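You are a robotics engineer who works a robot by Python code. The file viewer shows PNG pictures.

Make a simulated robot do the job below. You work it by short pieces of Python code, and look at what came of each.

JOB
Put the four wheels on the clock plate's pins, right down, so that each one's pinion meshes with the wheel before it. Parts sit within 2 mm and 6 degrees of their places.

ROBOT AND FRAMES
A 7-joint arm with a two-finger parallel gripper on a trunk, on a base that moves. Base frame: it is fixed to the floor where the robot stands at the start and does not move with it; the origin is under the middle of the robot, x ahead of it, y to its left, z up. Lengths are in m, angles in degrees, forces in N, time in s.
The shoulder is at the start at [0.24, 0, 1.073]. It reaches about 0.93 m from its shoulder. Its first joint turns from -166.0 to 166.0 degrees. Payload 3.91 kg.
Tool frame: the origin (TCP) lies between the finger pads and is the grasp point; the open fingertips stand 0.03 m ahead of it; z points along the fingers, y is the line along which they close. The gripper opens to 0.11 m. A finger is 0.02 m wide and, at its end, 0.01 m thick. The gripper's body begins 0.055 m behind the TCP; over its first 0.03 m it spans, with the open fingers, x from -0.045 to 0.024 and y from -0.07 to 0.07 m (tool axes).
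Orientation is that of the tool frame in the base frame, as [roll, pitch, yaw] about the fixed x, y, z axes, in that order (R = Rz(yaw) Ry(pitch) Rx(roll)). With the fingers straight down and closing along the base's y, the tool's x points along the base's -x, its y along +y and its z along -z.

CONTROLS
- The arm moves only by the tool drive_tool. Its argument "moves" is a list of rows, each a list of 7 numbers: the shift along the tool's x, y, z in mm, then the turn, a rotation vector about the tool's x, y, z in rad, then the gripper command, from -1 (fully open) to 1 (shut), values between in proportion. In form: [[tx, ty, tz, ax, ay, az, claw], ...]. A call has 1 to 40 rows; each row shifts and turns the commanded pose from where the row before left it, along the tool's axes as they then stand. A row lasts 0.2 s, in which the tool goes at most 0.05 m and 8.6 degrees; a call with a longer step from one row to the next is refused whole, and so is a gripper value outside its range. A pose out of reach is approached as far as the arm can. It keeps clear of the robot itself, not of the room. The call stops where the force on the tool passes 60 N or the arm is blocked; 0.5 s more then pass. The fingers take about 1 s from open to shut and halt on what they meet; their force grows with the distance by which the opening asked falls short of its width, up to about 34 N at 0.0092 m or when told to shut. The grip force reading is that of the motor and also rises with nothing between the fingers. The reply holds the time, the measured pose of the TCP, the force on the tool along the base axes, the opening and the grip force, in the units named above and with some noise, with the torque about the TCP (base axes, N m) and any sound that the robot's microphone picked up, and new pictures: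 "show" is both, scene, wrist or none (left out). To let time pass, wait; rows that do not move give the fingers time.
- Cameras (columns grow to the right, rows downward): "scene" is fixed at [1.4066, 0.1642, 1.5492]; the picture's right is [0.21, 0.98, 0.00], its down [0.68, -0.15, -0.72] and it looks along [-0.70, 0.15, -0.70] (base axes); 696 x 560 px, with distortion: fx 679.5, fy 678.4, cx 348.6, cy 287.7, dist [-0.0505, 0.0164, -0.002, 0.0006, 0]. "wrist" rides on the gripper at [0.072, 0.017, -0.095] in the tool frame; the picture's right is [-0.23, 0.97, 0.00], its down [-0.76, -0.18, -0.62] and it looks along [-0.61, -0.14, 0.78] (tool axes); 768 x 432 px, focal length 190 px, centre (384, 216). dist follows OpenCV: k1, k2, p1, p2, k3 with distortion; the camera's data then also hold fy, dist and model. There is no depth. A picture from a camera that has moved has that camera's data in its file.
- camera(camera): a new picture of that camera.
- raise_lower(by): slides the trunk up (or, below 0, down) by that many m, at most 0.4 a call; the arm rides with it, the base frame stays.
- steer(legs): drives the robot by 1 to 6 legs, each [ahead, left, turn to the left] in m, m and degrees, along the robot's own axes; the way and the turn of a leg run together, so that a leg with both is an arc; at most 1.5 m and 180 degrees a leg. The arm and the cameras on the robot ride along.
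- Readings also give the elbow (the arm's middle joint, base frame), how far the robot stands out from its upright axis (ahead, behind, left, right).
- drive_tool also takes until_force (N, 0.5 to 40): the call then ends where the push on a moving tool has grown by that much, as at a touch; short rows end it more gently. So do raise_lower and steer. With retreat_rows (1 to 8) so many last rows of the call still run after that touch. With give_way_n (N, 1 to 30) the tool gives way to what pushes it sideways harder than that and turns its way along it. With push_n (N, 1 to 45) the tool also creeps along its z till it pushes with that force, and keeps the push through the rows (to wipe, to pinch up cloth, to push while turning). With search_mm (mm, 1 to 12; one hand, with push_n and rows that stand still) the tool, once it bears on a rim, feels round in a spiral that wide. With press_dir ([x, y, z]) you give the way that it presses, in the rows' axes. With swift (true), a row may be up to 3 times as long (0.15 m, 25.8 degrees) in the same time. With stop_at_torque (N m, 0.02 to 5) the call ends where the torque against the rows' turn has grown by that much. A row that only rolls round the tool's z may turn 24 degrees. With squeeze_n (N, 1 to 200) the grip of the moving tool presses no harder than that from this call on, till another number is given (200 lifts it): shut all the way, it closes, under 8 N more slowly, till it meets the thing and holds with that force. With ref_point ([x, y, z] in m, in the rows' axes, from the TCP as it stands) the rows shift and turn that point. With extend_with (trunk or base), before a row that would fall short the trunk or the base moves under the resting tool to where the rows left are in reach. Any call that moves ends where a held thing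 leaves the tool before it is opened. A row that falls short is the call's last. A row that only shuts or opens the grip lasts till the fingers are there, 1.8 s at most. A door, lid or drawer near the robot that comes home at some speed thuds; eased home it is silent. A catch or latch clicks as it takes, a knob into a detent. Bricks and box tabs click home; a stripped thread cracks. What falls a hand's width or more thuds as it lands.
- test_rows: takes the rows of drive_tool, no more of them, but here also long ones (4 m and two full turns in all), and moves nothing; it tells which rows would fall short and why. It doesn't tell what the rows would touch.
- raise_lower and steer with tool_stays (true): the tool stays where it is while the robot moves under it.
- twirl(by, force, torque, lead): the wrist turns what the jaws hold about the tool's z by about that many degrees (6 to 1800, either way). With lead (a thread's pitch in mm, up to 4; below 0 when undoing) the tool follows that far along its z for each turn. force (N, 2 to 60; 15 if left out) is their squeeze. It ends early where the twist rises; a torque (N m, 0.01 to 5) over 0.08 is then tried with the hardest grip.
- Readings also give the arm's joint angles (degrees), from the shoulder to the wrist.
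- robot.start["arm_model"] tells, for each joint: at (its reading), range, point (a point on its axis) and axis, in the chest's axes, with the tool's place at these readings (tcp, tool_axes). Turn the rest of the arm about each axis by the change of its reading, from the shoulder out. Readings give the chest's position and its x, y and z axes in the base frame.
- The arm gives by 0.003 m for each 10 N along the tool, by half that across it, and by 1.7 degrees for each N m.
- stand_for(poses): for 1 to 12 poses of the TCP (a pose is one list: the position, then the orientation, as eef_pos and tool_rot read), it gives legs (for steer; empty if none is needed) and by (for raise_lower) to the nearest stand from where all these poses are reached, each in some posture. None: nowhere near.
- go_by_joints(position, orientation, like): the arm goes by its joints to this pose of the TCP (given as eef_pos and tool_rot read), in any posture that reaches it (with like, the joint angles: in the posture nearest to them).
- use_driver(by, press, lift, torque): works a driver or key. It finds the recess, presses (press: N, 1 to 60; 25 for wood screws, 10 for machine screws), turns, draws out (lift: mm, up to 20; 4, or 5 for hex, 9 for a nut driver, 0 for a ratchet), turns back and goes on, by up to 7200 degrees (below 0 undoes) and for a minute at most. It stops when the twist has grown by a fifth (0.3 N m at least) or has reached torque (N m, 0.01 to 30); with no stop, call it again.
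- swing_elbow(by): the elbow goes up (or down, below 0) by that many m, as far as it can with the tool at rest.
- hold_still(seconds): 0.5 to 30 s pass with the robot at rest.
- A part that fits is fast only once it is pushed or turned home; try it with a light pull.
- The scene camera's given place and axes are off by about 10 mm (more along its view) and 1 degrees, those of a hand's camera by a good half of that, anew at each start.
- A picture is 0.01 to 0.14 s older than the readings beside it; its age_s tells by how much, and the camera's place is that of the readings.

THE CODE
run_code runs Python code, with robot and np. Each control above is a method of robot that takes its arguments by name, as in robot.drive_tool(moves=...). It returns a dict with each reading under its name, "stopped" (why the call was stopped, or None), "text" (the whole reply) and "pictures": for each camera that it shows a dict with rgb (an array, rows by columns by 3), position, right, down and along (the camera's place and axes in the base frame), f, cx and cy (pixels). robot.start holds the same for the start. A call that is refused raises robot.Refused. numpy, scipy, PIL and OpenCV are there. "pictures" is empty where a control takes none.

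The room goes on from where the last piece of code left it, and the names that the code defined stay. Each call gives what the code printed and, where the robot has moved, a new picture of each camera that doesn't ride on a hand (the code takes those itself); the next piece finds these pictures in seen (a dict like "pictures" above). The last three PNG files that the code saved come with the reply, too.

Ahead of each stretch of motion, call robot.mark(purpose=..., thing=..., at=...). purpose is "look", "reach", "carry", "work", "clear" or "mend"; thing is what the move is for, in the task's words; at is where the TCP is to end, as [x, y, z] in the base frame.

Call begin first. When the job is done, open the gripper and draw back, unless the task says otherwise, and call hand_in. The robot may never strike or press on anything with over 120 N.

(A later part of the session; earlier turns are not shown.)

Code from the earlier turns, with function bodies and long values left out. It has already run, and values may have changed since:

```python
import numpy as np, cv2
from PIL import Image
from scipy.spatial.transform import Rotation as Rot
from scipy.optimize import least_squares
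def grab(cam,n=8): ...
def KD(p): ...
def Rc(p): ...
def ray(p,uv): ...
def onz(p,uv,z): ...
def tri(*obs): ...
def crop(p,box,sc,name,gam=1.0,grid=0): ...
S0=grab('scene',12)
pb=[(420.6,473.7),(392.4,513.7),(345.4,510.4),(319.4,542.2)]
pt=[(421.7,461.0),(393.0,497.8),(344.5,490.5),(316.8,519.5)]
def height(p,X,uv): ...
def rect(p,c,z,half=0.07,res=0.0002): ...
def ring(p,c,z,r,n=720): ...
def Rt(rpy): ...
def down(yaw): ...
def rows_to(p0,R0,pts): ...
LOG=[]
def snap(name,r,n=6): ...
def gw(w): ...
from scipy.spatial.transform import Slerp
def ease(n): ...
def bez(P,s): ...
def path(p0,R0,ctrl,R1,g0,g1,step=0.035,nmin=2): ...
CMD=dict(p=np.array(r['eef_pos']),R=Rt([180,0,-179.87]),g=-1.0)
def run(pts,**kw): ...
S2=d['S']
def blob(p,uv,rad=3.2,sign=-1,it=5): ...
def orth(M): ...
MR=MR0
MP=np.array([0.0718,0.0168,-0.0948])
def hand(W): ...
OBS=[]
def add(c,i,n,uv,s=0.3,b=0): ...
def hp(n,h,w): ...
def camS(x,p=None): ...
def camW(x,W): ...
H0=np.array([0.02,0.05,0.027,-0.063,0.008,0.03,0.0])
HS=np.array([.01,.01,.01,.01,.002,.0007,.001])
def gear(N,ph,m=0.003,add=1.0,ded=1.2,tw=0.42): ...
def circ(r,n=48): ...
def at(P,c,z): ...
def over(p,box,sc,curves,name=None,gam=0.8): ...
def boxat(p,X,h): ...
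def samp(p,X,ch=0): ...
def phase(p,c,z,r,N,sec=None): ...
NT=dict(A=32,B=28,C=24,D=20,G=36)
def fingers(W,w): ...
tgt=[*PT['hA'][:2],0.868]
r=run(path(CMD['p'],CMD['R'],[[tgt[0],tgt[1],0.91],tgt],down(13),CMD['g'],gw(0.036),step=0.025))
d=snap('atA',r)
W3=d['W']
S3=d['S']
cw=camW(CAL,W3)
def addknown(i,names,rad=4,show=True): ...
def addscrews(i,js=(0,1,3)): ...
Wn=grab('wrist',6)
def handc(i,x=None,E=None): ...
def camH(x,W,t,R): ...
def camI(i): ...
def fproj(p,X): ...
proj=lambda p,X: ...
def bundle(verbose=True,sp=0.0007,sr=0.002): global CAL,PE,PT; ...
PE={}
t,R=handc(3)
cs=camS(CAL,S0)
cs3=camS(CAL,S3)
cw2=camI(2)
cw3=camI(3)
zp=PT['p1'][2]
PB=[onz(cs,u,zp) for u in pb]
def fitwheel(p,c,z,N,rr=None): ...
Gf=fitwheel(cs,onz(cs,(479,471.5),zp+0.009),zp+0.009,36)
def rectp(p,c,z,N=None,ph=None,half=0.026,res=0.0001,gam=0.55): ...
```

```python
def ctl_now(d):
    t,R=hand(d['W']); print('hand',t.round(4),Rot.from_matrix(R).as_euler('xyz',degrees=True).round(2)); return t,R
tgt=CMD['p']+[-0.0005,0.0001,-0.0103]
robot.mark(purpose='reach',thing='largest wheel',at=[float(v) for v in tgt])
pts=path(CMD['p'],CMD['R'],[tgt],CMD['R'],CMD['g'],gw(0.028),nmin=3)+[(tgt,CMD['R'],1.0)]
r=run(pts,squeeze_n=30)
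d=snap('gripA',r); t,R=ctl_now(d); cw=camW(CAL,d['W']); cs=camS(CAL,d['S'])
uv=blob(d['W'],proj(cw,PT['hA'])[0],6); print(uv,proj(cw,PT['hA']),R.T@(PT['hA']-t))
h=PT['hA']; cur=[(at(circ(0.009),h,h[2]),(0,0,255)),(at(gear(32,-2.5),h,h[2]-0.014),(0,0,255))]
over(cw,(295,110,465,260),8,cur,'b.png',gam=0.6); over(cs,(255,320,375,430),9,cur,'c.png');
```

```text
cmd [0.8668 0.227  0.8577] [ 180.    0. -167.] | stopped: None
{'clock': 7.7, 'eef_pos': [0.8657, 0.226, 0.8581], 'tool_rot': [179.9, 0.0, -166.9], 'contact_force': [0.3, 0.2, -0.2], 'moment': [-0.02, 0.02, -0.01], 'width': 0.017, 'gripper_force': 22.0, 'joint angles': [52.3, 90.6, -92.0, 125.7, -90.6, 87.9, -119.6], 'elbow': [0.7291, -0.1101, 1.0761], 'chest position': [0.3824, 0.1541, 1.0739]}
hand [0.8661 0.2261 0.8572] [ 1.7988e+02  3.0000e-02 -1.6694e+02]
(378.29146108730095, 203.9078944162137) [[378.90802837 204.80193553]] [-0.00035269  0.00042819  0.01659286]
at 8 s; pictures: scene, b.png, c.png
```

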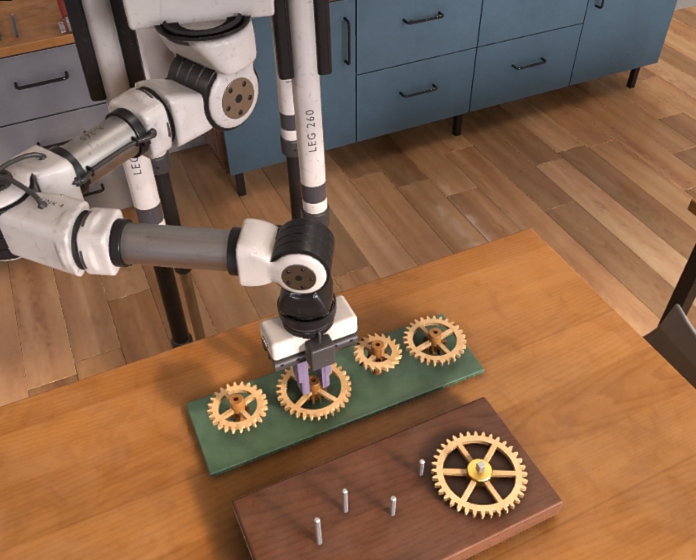

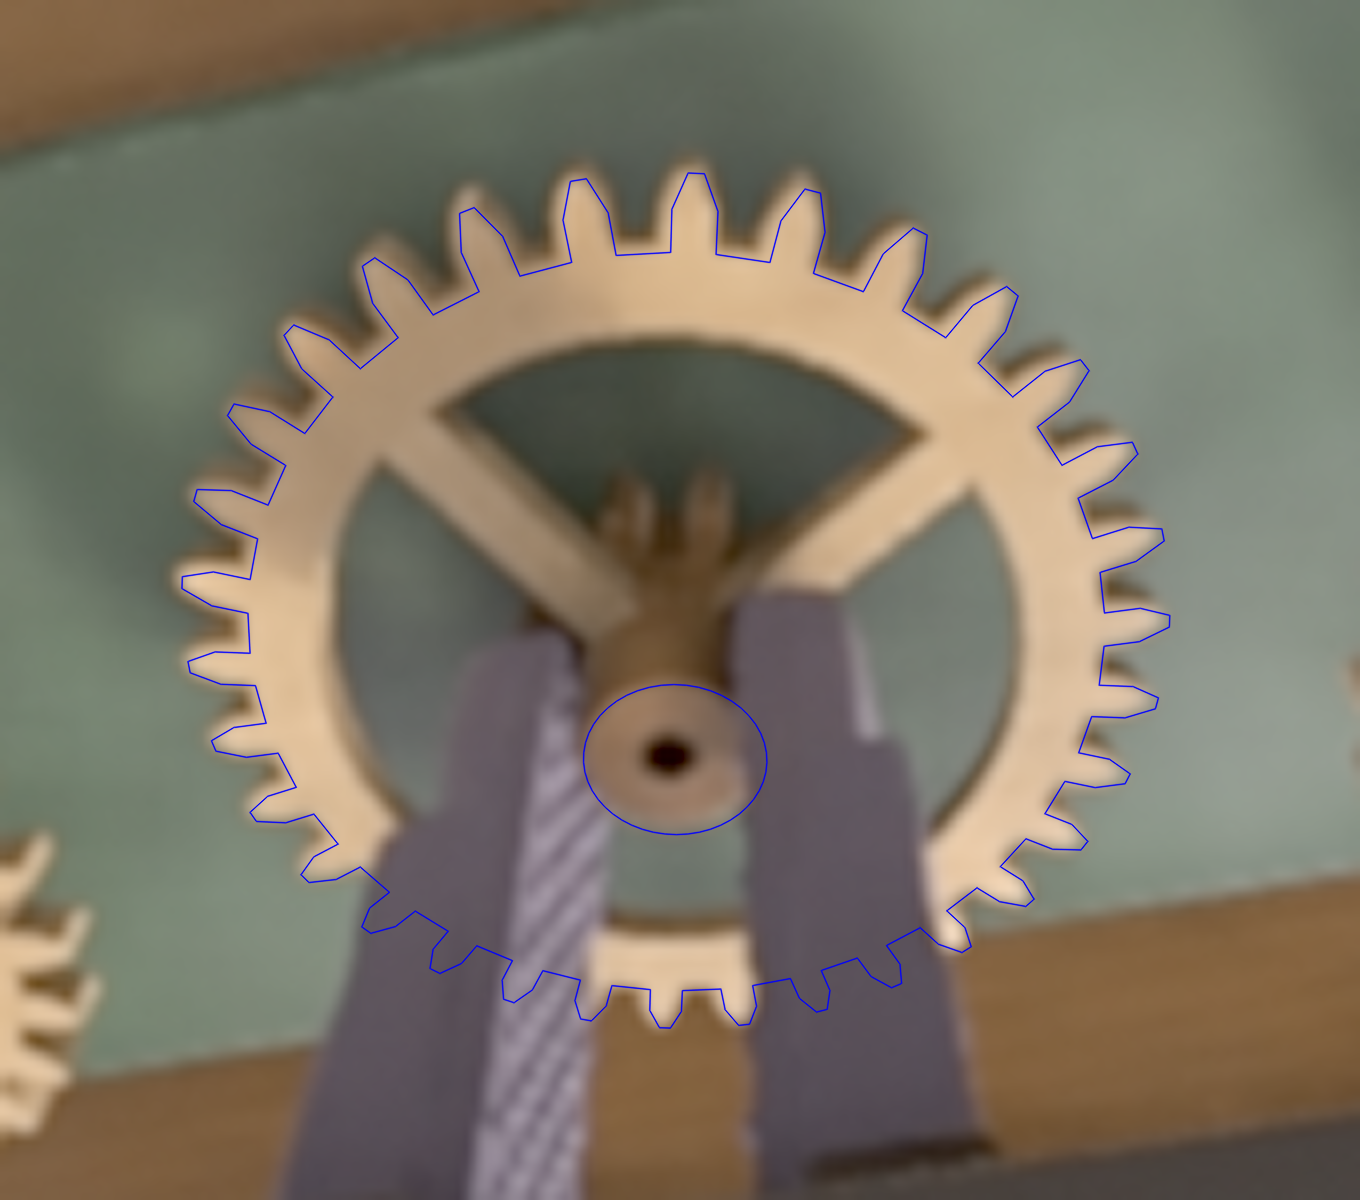

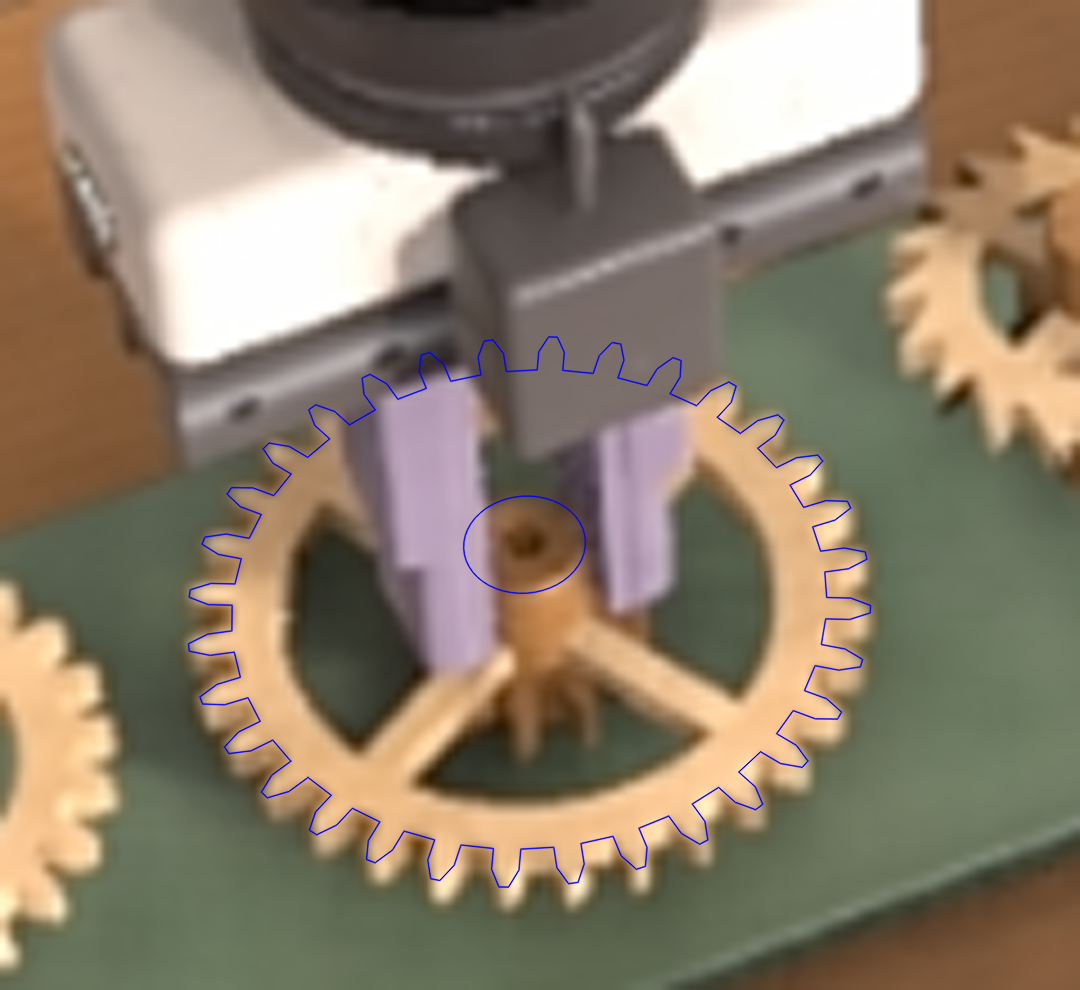

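```python
def arc(p0,R0,p1,R1,g0,g1,ztop,up=0.02,dn=0.015,step=0.04,gstart=0.0):
    p0=np.array(p0,float);p1=np.array(p1,float); a=p0+[0,0,up]; b=p1+[0,0,dn]
    P=[a,[a[0],a[1],ztop],[b[0],b[1],ztop],b]
    Q=np.vstack([np.linspace(p0,a,20)[:-1],[bez(P,s) for s in np.linspace(0,1,200)],np.linspace(b,p1,20)[1:]])
    L=np.r_[0,np.cumsum(np.linalg.norm(np.diff(Q,axis=0),axis=1))]
    n=int(np.ceil(L[-1]*np.pi/2/step)); sl=Slerp([0,1],Rot.concatenate([R0,R1])); out=[]
    for e in ease(n):
        l=e*L[-1]; s=float(np.clip((l-up)/(L[-1]-up-dn),0,1))
        out.append((np.array([np.interp(l,L,Q[:,j]) for j in range(3)]),sl(s),g0+(g1-g0)*s))
    return out
tgt=np.array([1.0271,0.3302,0.923])
robot.mark(purpose='carry',thing='largest wheel',at=[1.027,0.330,0.883])
pts=arc(CMD['p'],CMD['R'],tgt,down(18),1,1,0.985,up=0.03,dn=0.01)
print(np.round([p[0] for p in pts],3))
r=run(pts)
d=snap('hover1',r); t,R=ctl_now(d); cw=camW(CAL,d['W']); cs=camS(CAL,d['S'])
print(blob(d['W'],(378.3,203.9),6))
PH=[0.029,0.038,0.047,0.056]
def pincur(): return [c for X,h in zip(PB,PH) for c in[(at(circ(0.0025),X,X[2]),(0,255,0)),(at(circ(0.0025),X,X[2]+h),(0,255,0))]]
cur=pincur()+[(at(gear(36,Gf[1]),Gf[0],zp+0.009),(0,0,255))]
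crop(cw,(0,0,768,432),2,'a.png')
over(cw,(230,105,530,275),5,cur,'b.png',gam=0.7); over(cs,(300,370,540,560),6,cur,'c.png');
```

```text
[[0.867 0.227 0.863]
 [0.867 0.227 0.877]
 [0.868 0.228 0.9  ]
 [0.877 0.234 0.926]
 [0.899 0.248 0.949]
 [0.928 0.267 0.962]
 [0.959 0.286 0.967]
 [0.988 0.305 0.966]
 [1.012 0.32  0.957]
 [1.025 0.329 0.942]
 [1.027 0.33  0.928]
 [1.027 0.33  0.923]]
cmd [1.0271 0.3302 0.923 ] [ 180.    0. -162.] | stopped: None
{'clock': 10.6, 'eef_pos': [1.0272, 0.3284, 0.9227], 'tool_rot': [179.9, 0.0, -161.8], 'contact_force': [-0.2, -0.1, 0.1], 'moment': [-0.01, -0.01, -0.01], 'width': 0.0172, 'gripper_force': 30.5, 'joint angles': [25.6, 95.5, -87.9, 85.9, -84.6, 92.4, -137.4], 'elbow': [0.8204, 0.0293, 1.1091], 'chest position': [0.3824, 0.1541, 1.0739]}
hand [1.0269 0.3283 0.9247] [ 1.7988e+02  8.0000e-02 -1.6193e+02]
(378.3111759844857, 202.80994291822623)
at 11 s; pictures: scene, a.png, b.png, c.png
```

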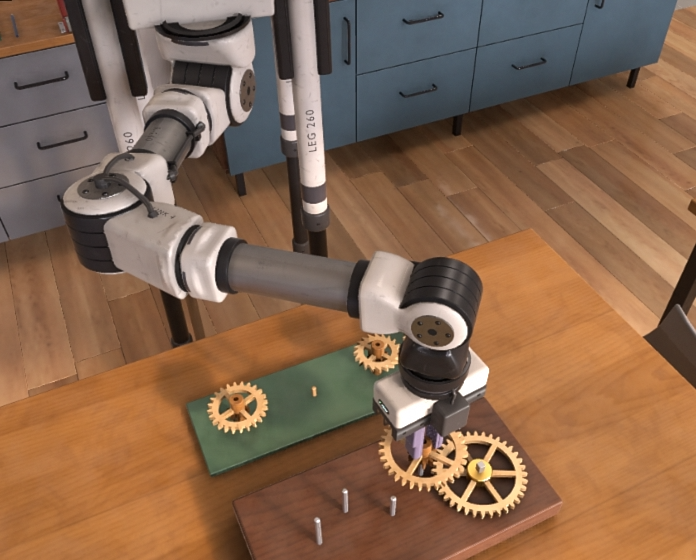

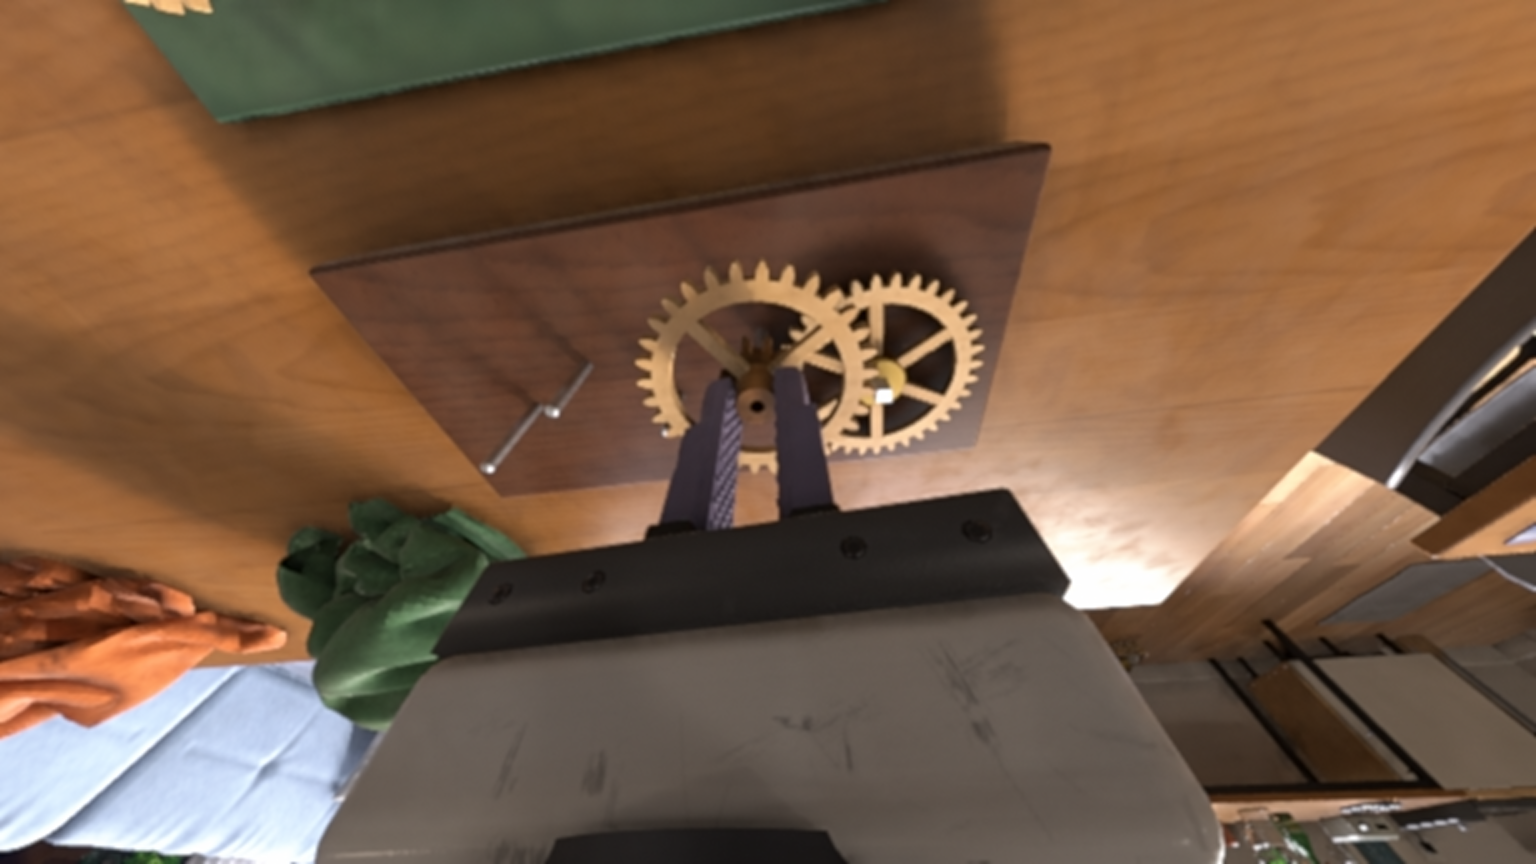

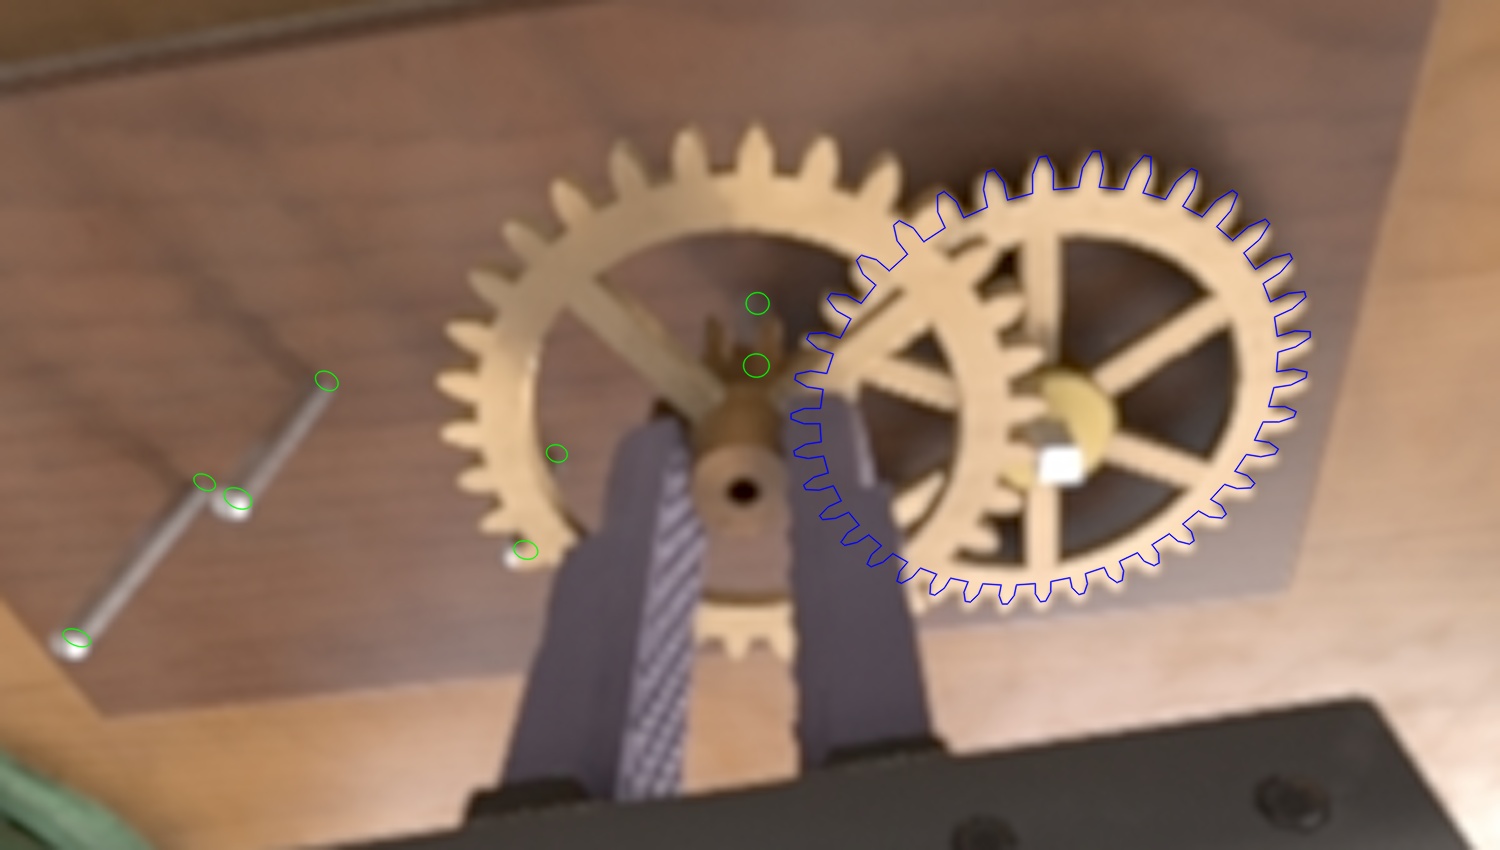

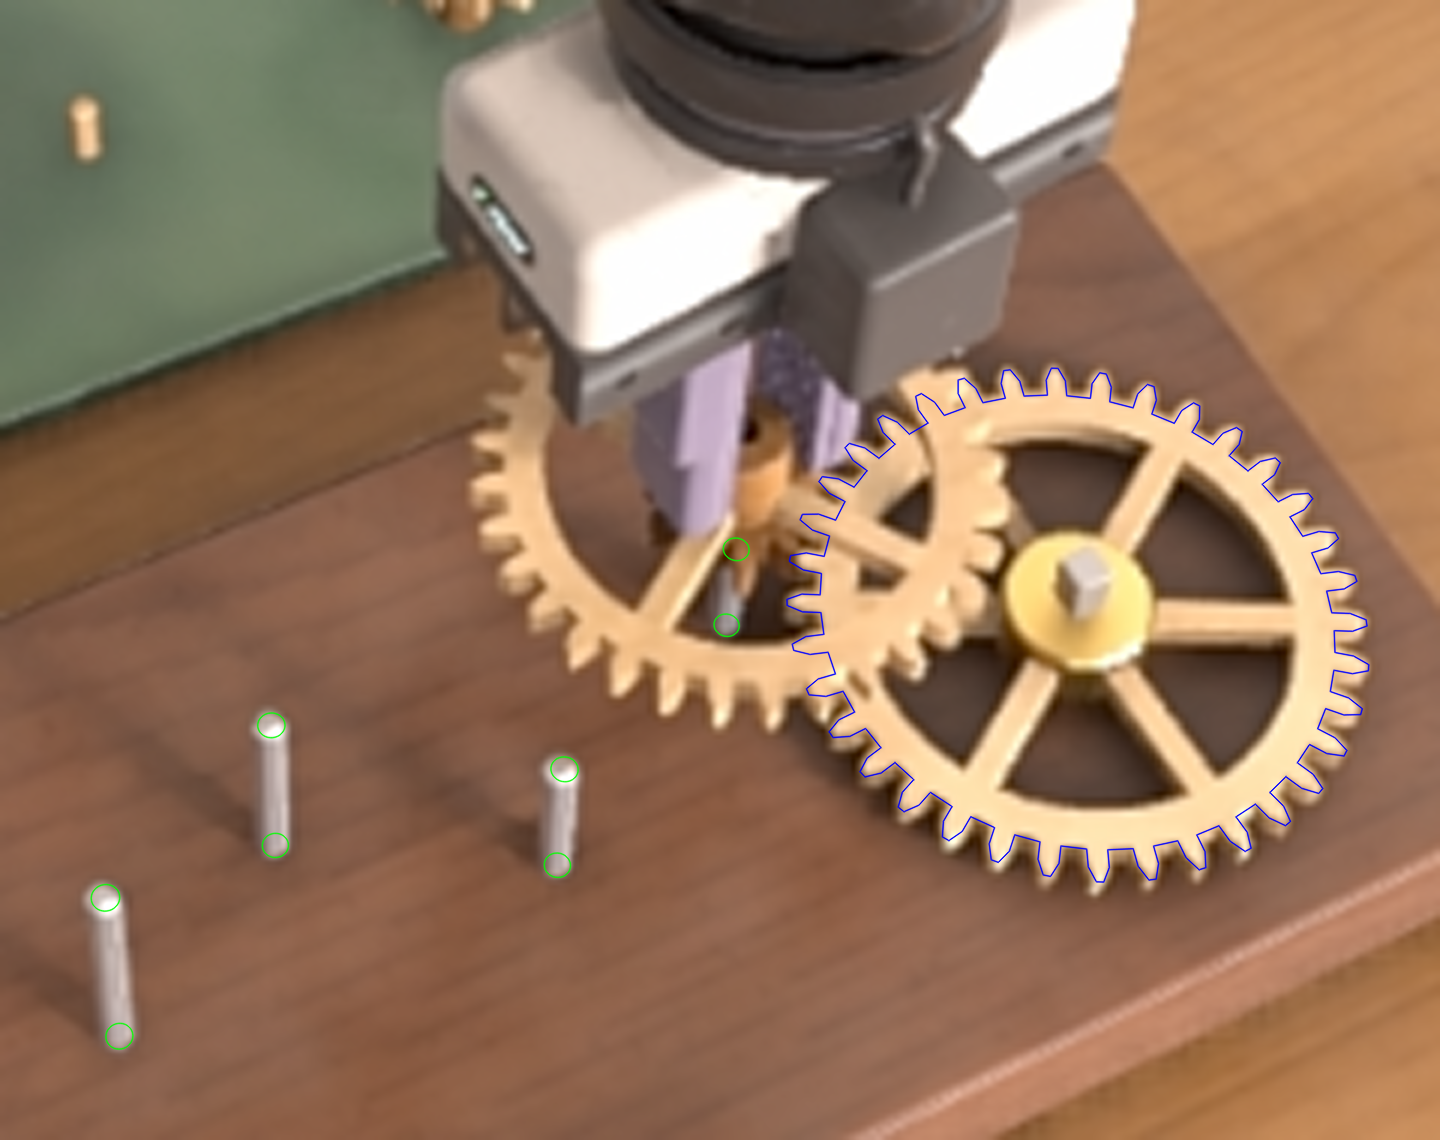

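```python
NP_=dict(A=10,B=10,C=8,D=8); HT=dict(A=0.032,B=0.041,C=0.050,D=0.059)
def prof(N,ph,pr):
    P=[]; rp=N*0.0015; pr=[(r,-w) for r,w in pr]+[(r,w) for r,w in pr[::-1]]
    for k in range(N):
        a=np.radians(ph)+2*np.pi*k/N
        for r,y in pr: r=rp+r/1000; y=y/1000; P.append([r*np.cos(a)-y*np.sin(a),r*np.sin(a)+y*np.cos(a)])
    return np.array(P)
WP=[(-3.6,2.1),(0,1.95),(1.8,1.3),(3.2,0.5)]; PP=[(-4.5,1.3),(0,1.6),(1.4,1.2),(2.6,0.4)]
def rot2(P,a): a=np.radians(a); return P@np.array([[np.cos(a),np.sin(a)],[-np.sin(a),np.cos(a)]])
ESC=[(0.0265,-3),(0.0330,0.0),(0.0330,1.0),(0.0265,13)]
def parts(k,pph=0):
    # local frame: z=0 top face of the wheel, angle 0 = a spoke. (contours,z0,z1,side label,top label)
    N=NT[k]; rp=N*0.0015; ri=rp-0.0117; out=[]
    if k!='G':
        out.append(([circ(0.0055)],0.014-HT[k],-0.006,3,3))
        out.append(([prof(NP_[k],pph,PP)],-0.0165,-0.0075,3,4))
        out.append(([circ(0.009)],-0.0075,-0.0005,5,5))
    ns=6 if k=='G' else 4
    sp=np.array([[0.0083,-.0032],[ri+.001,-.0032],[ri+.001,.0032],[0.0083,.0032]])
    out.append(([rot2(sp,360/ns*j) for j in range(ns)],-0.0055,-0.0005,1,2))
    if k=='D': g=np.array([[r*np.cos(np.radians(a+18*j)),r*np.sin(np.radians(a+18*j))] for j in range(20) for r,a in ESC])
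    else: g=prof(N,0,WP)
    out.append(([g,circ(ri,72)],-0.006,0,1,2))
    out.append(([rot2(sp,360/ns*j) for j in range(ns)],-0.0005,-0.0005,2,2))
    out.append(([circ(0.009)],0,0.014,5,6) if k!='G' else ([circ(0.015)],0,0.003,5,6))
    return out
SS=4
def draw(L,p,box,c,R,prt,off=0):
    for C,z0,z1,ls,lt in prt:
        zs=np.linspace(z0,z1,max(1,int((z1-z0)/0.0007)+1))
        for z in zs:
            Q=[np.round(((proj(p,c+np.c_[P,np.full(len(P),z)]@R.T)-box[:2]+0.5)*SS-0.5)*16).astype(np.int32) for P in C]
            cv2.fillPoly(L,Q,int((lt if z==zs[-1] else ls)+off),cv2.LINE_8,4)
def handmask(p,box,t,R,w,scene):
    M=np.zeros((box[3]-box[1],box[2]-box[0]),np.uint8)
    bx=[(-.011,.011,s*w/2,s*(w/2+.0115),-0.055,0.0305) for s in(-1,1)]+[(-.011,.011,s*w/2,s*(w/2+.016),-0.055,0.004) for s in(-1,1)]+[(-.025,.025,-.06,.06,-.075,-.054)]
    if scene: bx+=[(-.025,.025,-.06,.06,-.12,-.054),(-.046,0,-.016,.016,-.1,-.055),(-.04,.04,-.04,.04,-.25,-.11)]
    for x0,x1,y0,y1,z0,z1 in bx:
        V=np.array([[x,y,z] for x in(x0,x1) for y in(y0,y1) for z in(z0,z1)])
        cv2.fillConvexPoly(M,cv2.convexHull(np.round(proj(p,t+V@R.T)-box[:2]).astype(np.int32)),1)
    return cv2.dilate(M,np.ones((3,3),np.uint8))>0
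def resid(L,p,box,valid,T=16,sig=0.75,nl=9):
    h,w=valid.shape; I=p['avg'][box[1]:box[3],box[0]:box[2]]
    A=np.stack([cv2.GaussianBlur(cv2.resize((L==l).astype(np.float32),(w,h),interpolation=cv2.INTER_AREA),(0,0),sig) for l in range(nl)],-1)*valid[...,None]
    I=I*valid[...,None]; A2=A.reshape(-1,nl); g=np.linalg.solve(A2.T@A2+1e-3*np.eye(nl),A2.T@I.reshape(-1,3)); I=I-A@g
    tl=lambda X:X.reshape(h//T,T,w//T,T,-1).transpose(0,2,1,3,4).reshape(-1,T*T,X.shape[-1])
    A=tl(A);I=tl(I); At=A.transpose(0,2,1)
    return (I-A@np.linalg.solve(At@A+0.7*np.eye(nl),At@I)).ravel()
def pose6(x): return np.array(x[:3])/1000,(Rot.from_rotvec(np.radians([x[3],x[4],0]))*Rot.from_euler('z',x[5],degrees=True)).as_matrix()
def view(p,X,half,t=None,R=None,w=0.017):
    box=boxat(p,X,half); valid=np.ones((2*half,2*half),bool)
    if t is not None: valid&=~handmask(p,box,t,R,w,'dist' in p)
    return (p,box,valid)
def render(v,objs,main):
    p,box,valid=v; L=np.zeros((valid.shape[0]*SS,valid.shape[1]*SS),np.uint8)
    for k,x in objs.items():
        prt=parts(k,x[6] if len(x)>6 else 0)
        if k!=main: prt=[(C,a,b,7,8 if lt==2 else 7) for C,a,b,ls,lt in prt]
        draw(L,p,box,*pose6(x),prt)
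    return L
STEP=np.array([.3,.3,.4,.6,.6,.35,1.5])
def fitobj(views,objs,k,free,it=7):
    objs={a:np.array(b,float) for a,b in objs.items()}; x=objs[k]
    def f(y): return np.concatenate([resid(render(v,{**objs,k:y},k),*v) for v in views])
    for _ in range(it):
        r0=f(x); J=[]
        for j in free:
            e=np.zeros(len(x)); e[j]=STEP[j]; J.append((f(x+e)-f(x-e))/2)
        J=np.array(J).T; w=1/(1+(r0/25)**2); dx=-np.linalg.solve(J.T@(J*w[:,None]),J.T@(r0*w))*1.3
        x[free]+=np.clip(dx,-3,3)*STEP[free]
        if np.abs(dx).max()<0.08: break
    print(k,x.round(2),'rms',np.sqrt((f(x)**2).mean()).round(2),'last',np.abs(dx).max().round(2)); return x
def show(v,objs,main,sc=6,gam=0.7):
    p,box,valid=v; a=crop(p,box,sc,None,gam); L=cv2.resize(render(v,objs,main),a.shape[1::-1],interpolation=cv2.INTER_NEAREST)
    e=np.zeros(L.shape,bool); e[1:]|=L[1:]!=L[:-1]; e[:,1:]|=L[:,1:]!=L[:,:-1]
    V=cv2.resize(valid.astype(np.uint8),a.shape[1::-1],interpolation=cv2.INTER_NEAREST)>0
    a[e&V]=(0,0,255); a[~V]=a[~V]//4*3; return a
import time; t0=time.time()
ALL=[0,1,2,3,4,5]
xA=np.r_[PT['hA']*1000-[0,0,14],0,0,42.5,-23.5]
# checks on the still wheel
v3=view(camI(3),xA[:3]/1000,72,*handc(3),0.036); fitobj([v3],{'A':xA},'A',ALL+[6])
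vs0=view(camS(CAL,S0),xA[:3]/1000,40); fitobj([vs0],{'A':xA},'A',ALL+[6])
t4,R4=hand(LOG[4]['W']); v4=view(camW(CAL,LOG[4]['W']),xA[:3]/1000,72,t4,R4); x4=fitobj([v4],{'A':xA},'A',ALL+[6]); print('in hand',R4.T@(x4[:3]-t4*1000))
x5=np.r_[(t+R@R4.T@(x4[:3]/1000-t4))*1000,0,0,47.5,-23.5]; xG=np.r_[Gf[0]*1000,0,0,15.3]
v5=view(cw,x5[:3]/1000,72,t,R); vG=view(cw,xG[:3]/1000,64,t,R)
xGw=fitobj([vG],{'G':xG,'A':x5},'G',[0,1,2,5])
x5=fitobj([v5],{'G':xGw,'A':x5},'A',ALL); print('in hand',R.T@(x5[:3]-t*1000))
vs=view(cs,x5[:3]/1000,56,t,R); vsG=view(camS(CAL,S0),xG[:3]/1000,56)
xGs=fitobj([vsG],{'G':xG},'G',[0,1,2,5]); x5s=fitobj([vs],{'G':xGs,'A':x5},'A',ALL)
print(time.time()-t0)
Image.fromarray(np.hstack([show(v4,{'A':x4},'A'),show(v5,{'G':xGw,'A':x5},'A')])).save('a.png')
Image.fromarray(np.hstack([show(vs,{'G':xGs,'A':x5s},'A',7),show(vsG,{'G':xGs},'G',7)])).save('b.png')
```

```text
A [ 8.6561e+02  2.2664e+02  8.2790e+02  1.0000e-02 -4.1000e-01  4.2490e+01
 -2.4240e+01] rms 7.17 last 0.07
A [ 8.6684e+02  2.2663e+02  8.2699e+02 -2.7000e-01  9.0000e-01  4.2810e+01
 -2.1110e+01] rms 16.64 last 0.23
A [ 8.6562e+02  2.2614e+02  8.2691e+02  2.5000e-01 -5.2000e-01  4.2540e+01
 -2.0080e+01] rms 7.07 last 0.18
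in hand [ 0.49721031  0.11444969 30.28804147]
G [1044.3   395.23  845.88    0.      0.     15.46] rms 13.56 last 0.12
A [ 1.02663e+03  3.28450e+02  8.92690e+02  6.60000e-01 -9.60000e-01
  4.76200e+01 -2.35000e+01] rms 10.71 last 0.1
in hand [ 0.28553094  0.13352943 31.9730717 ]
G [1044.54  395.93  843.83    0.      0.     15.37] rms 17.74 last 0.44
A [1027.88  328.54  892.52    1.14    1.62   47.38  -23.5 ] rms 15.38 last 0.17
5.82926869392395
at 11 s; pictures: a.png, b.png
```

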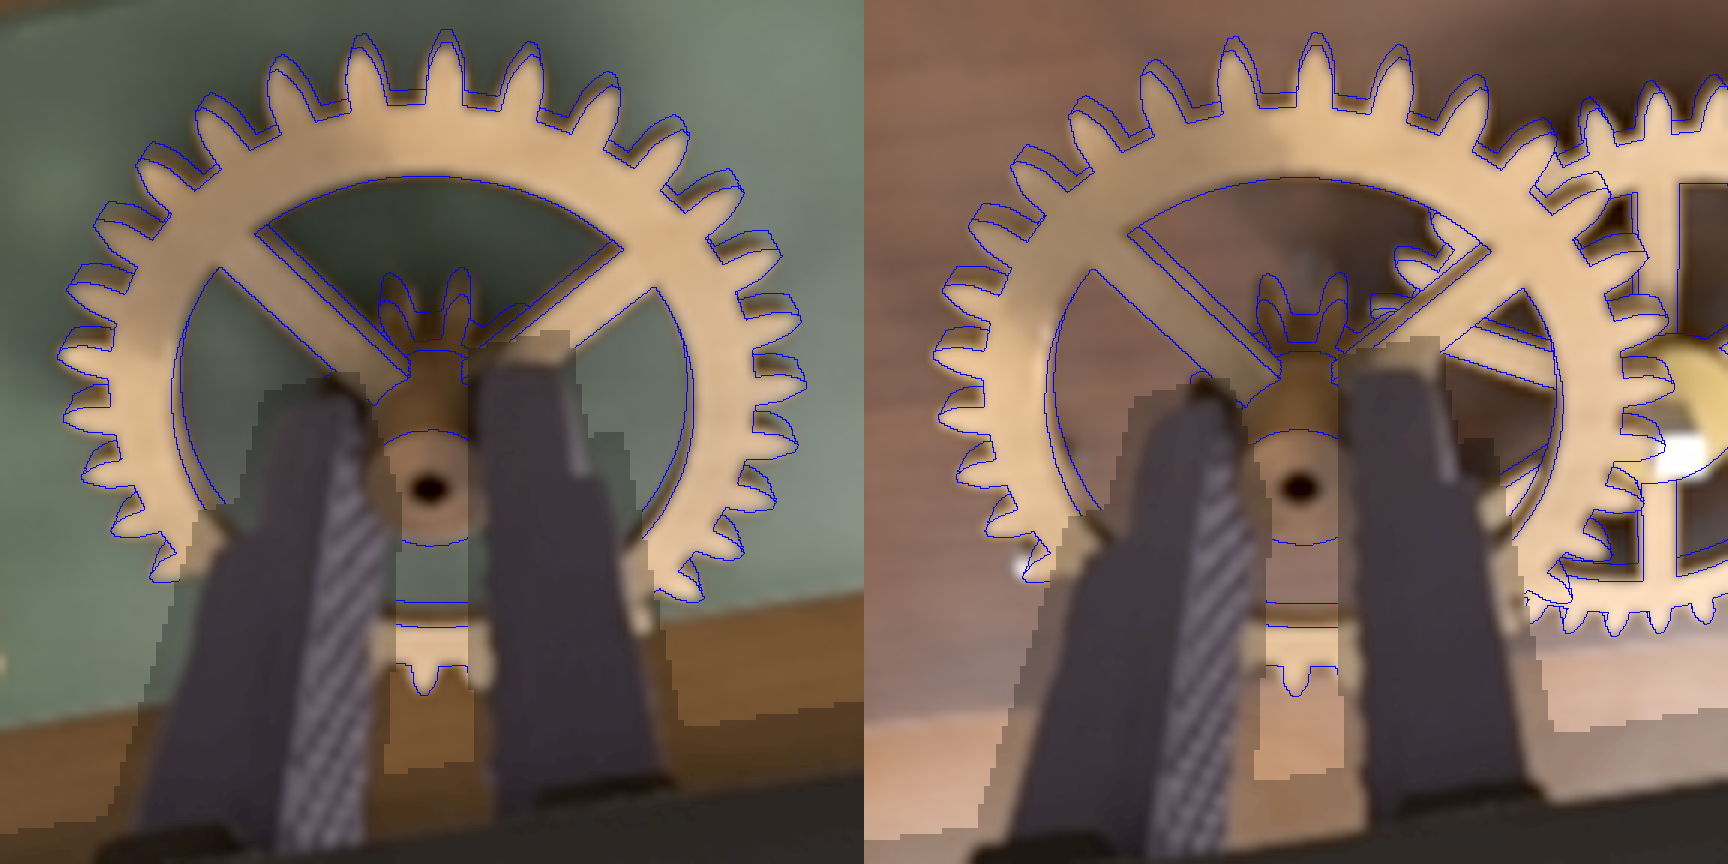

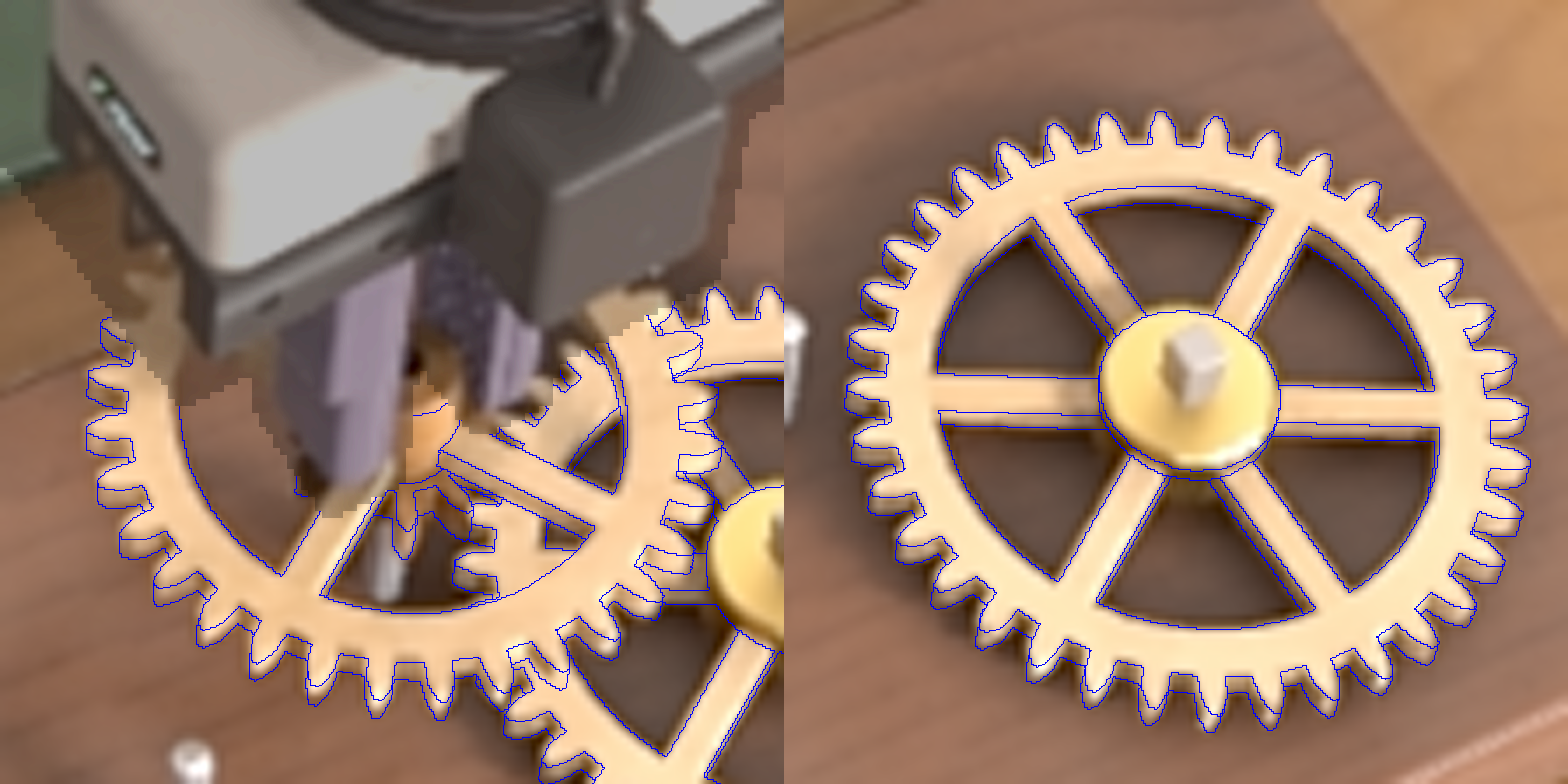

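```python
W5=LOG[5]['W'];S5=LOG[5]['S']
def tiles(items,h=10,sc=20,per=4,gam=0.7):
    T=[crop(p,(int(u)-h,int(v)-h,int(u)+h,int(v)+h),sc,None,gam,5) for p,(u,v) in items]
    while len(T)%per: T.append(T[0]*0)
    return np.vstack([np.hstack(T[i:i+per]) for i in range(0,len(T),per)])
Image.fromarray(tiles([(W5,(155,136)),(W5,(525,74)),(W5,(488,223)),(W5,(110,61)),(W5,(276,205)),(W5,(244,233)),(W5,(442,198)),(W5,(295,181)),(S0,(233,502)),(S0,(483,397)),(S0,(561,502)),(S0,(481,464)),(S5,(404,433)),(S5,(422,424)),(S5,(479,394)),(S5,(314,391))])).save('a.png')
Image.fromarray(tiles([(S0,u) for u in pt]+[(S0,u) for u in pb],gam=1)).save('b.png')
```

```text
at 11 s; pictures: a.png, b.png
```

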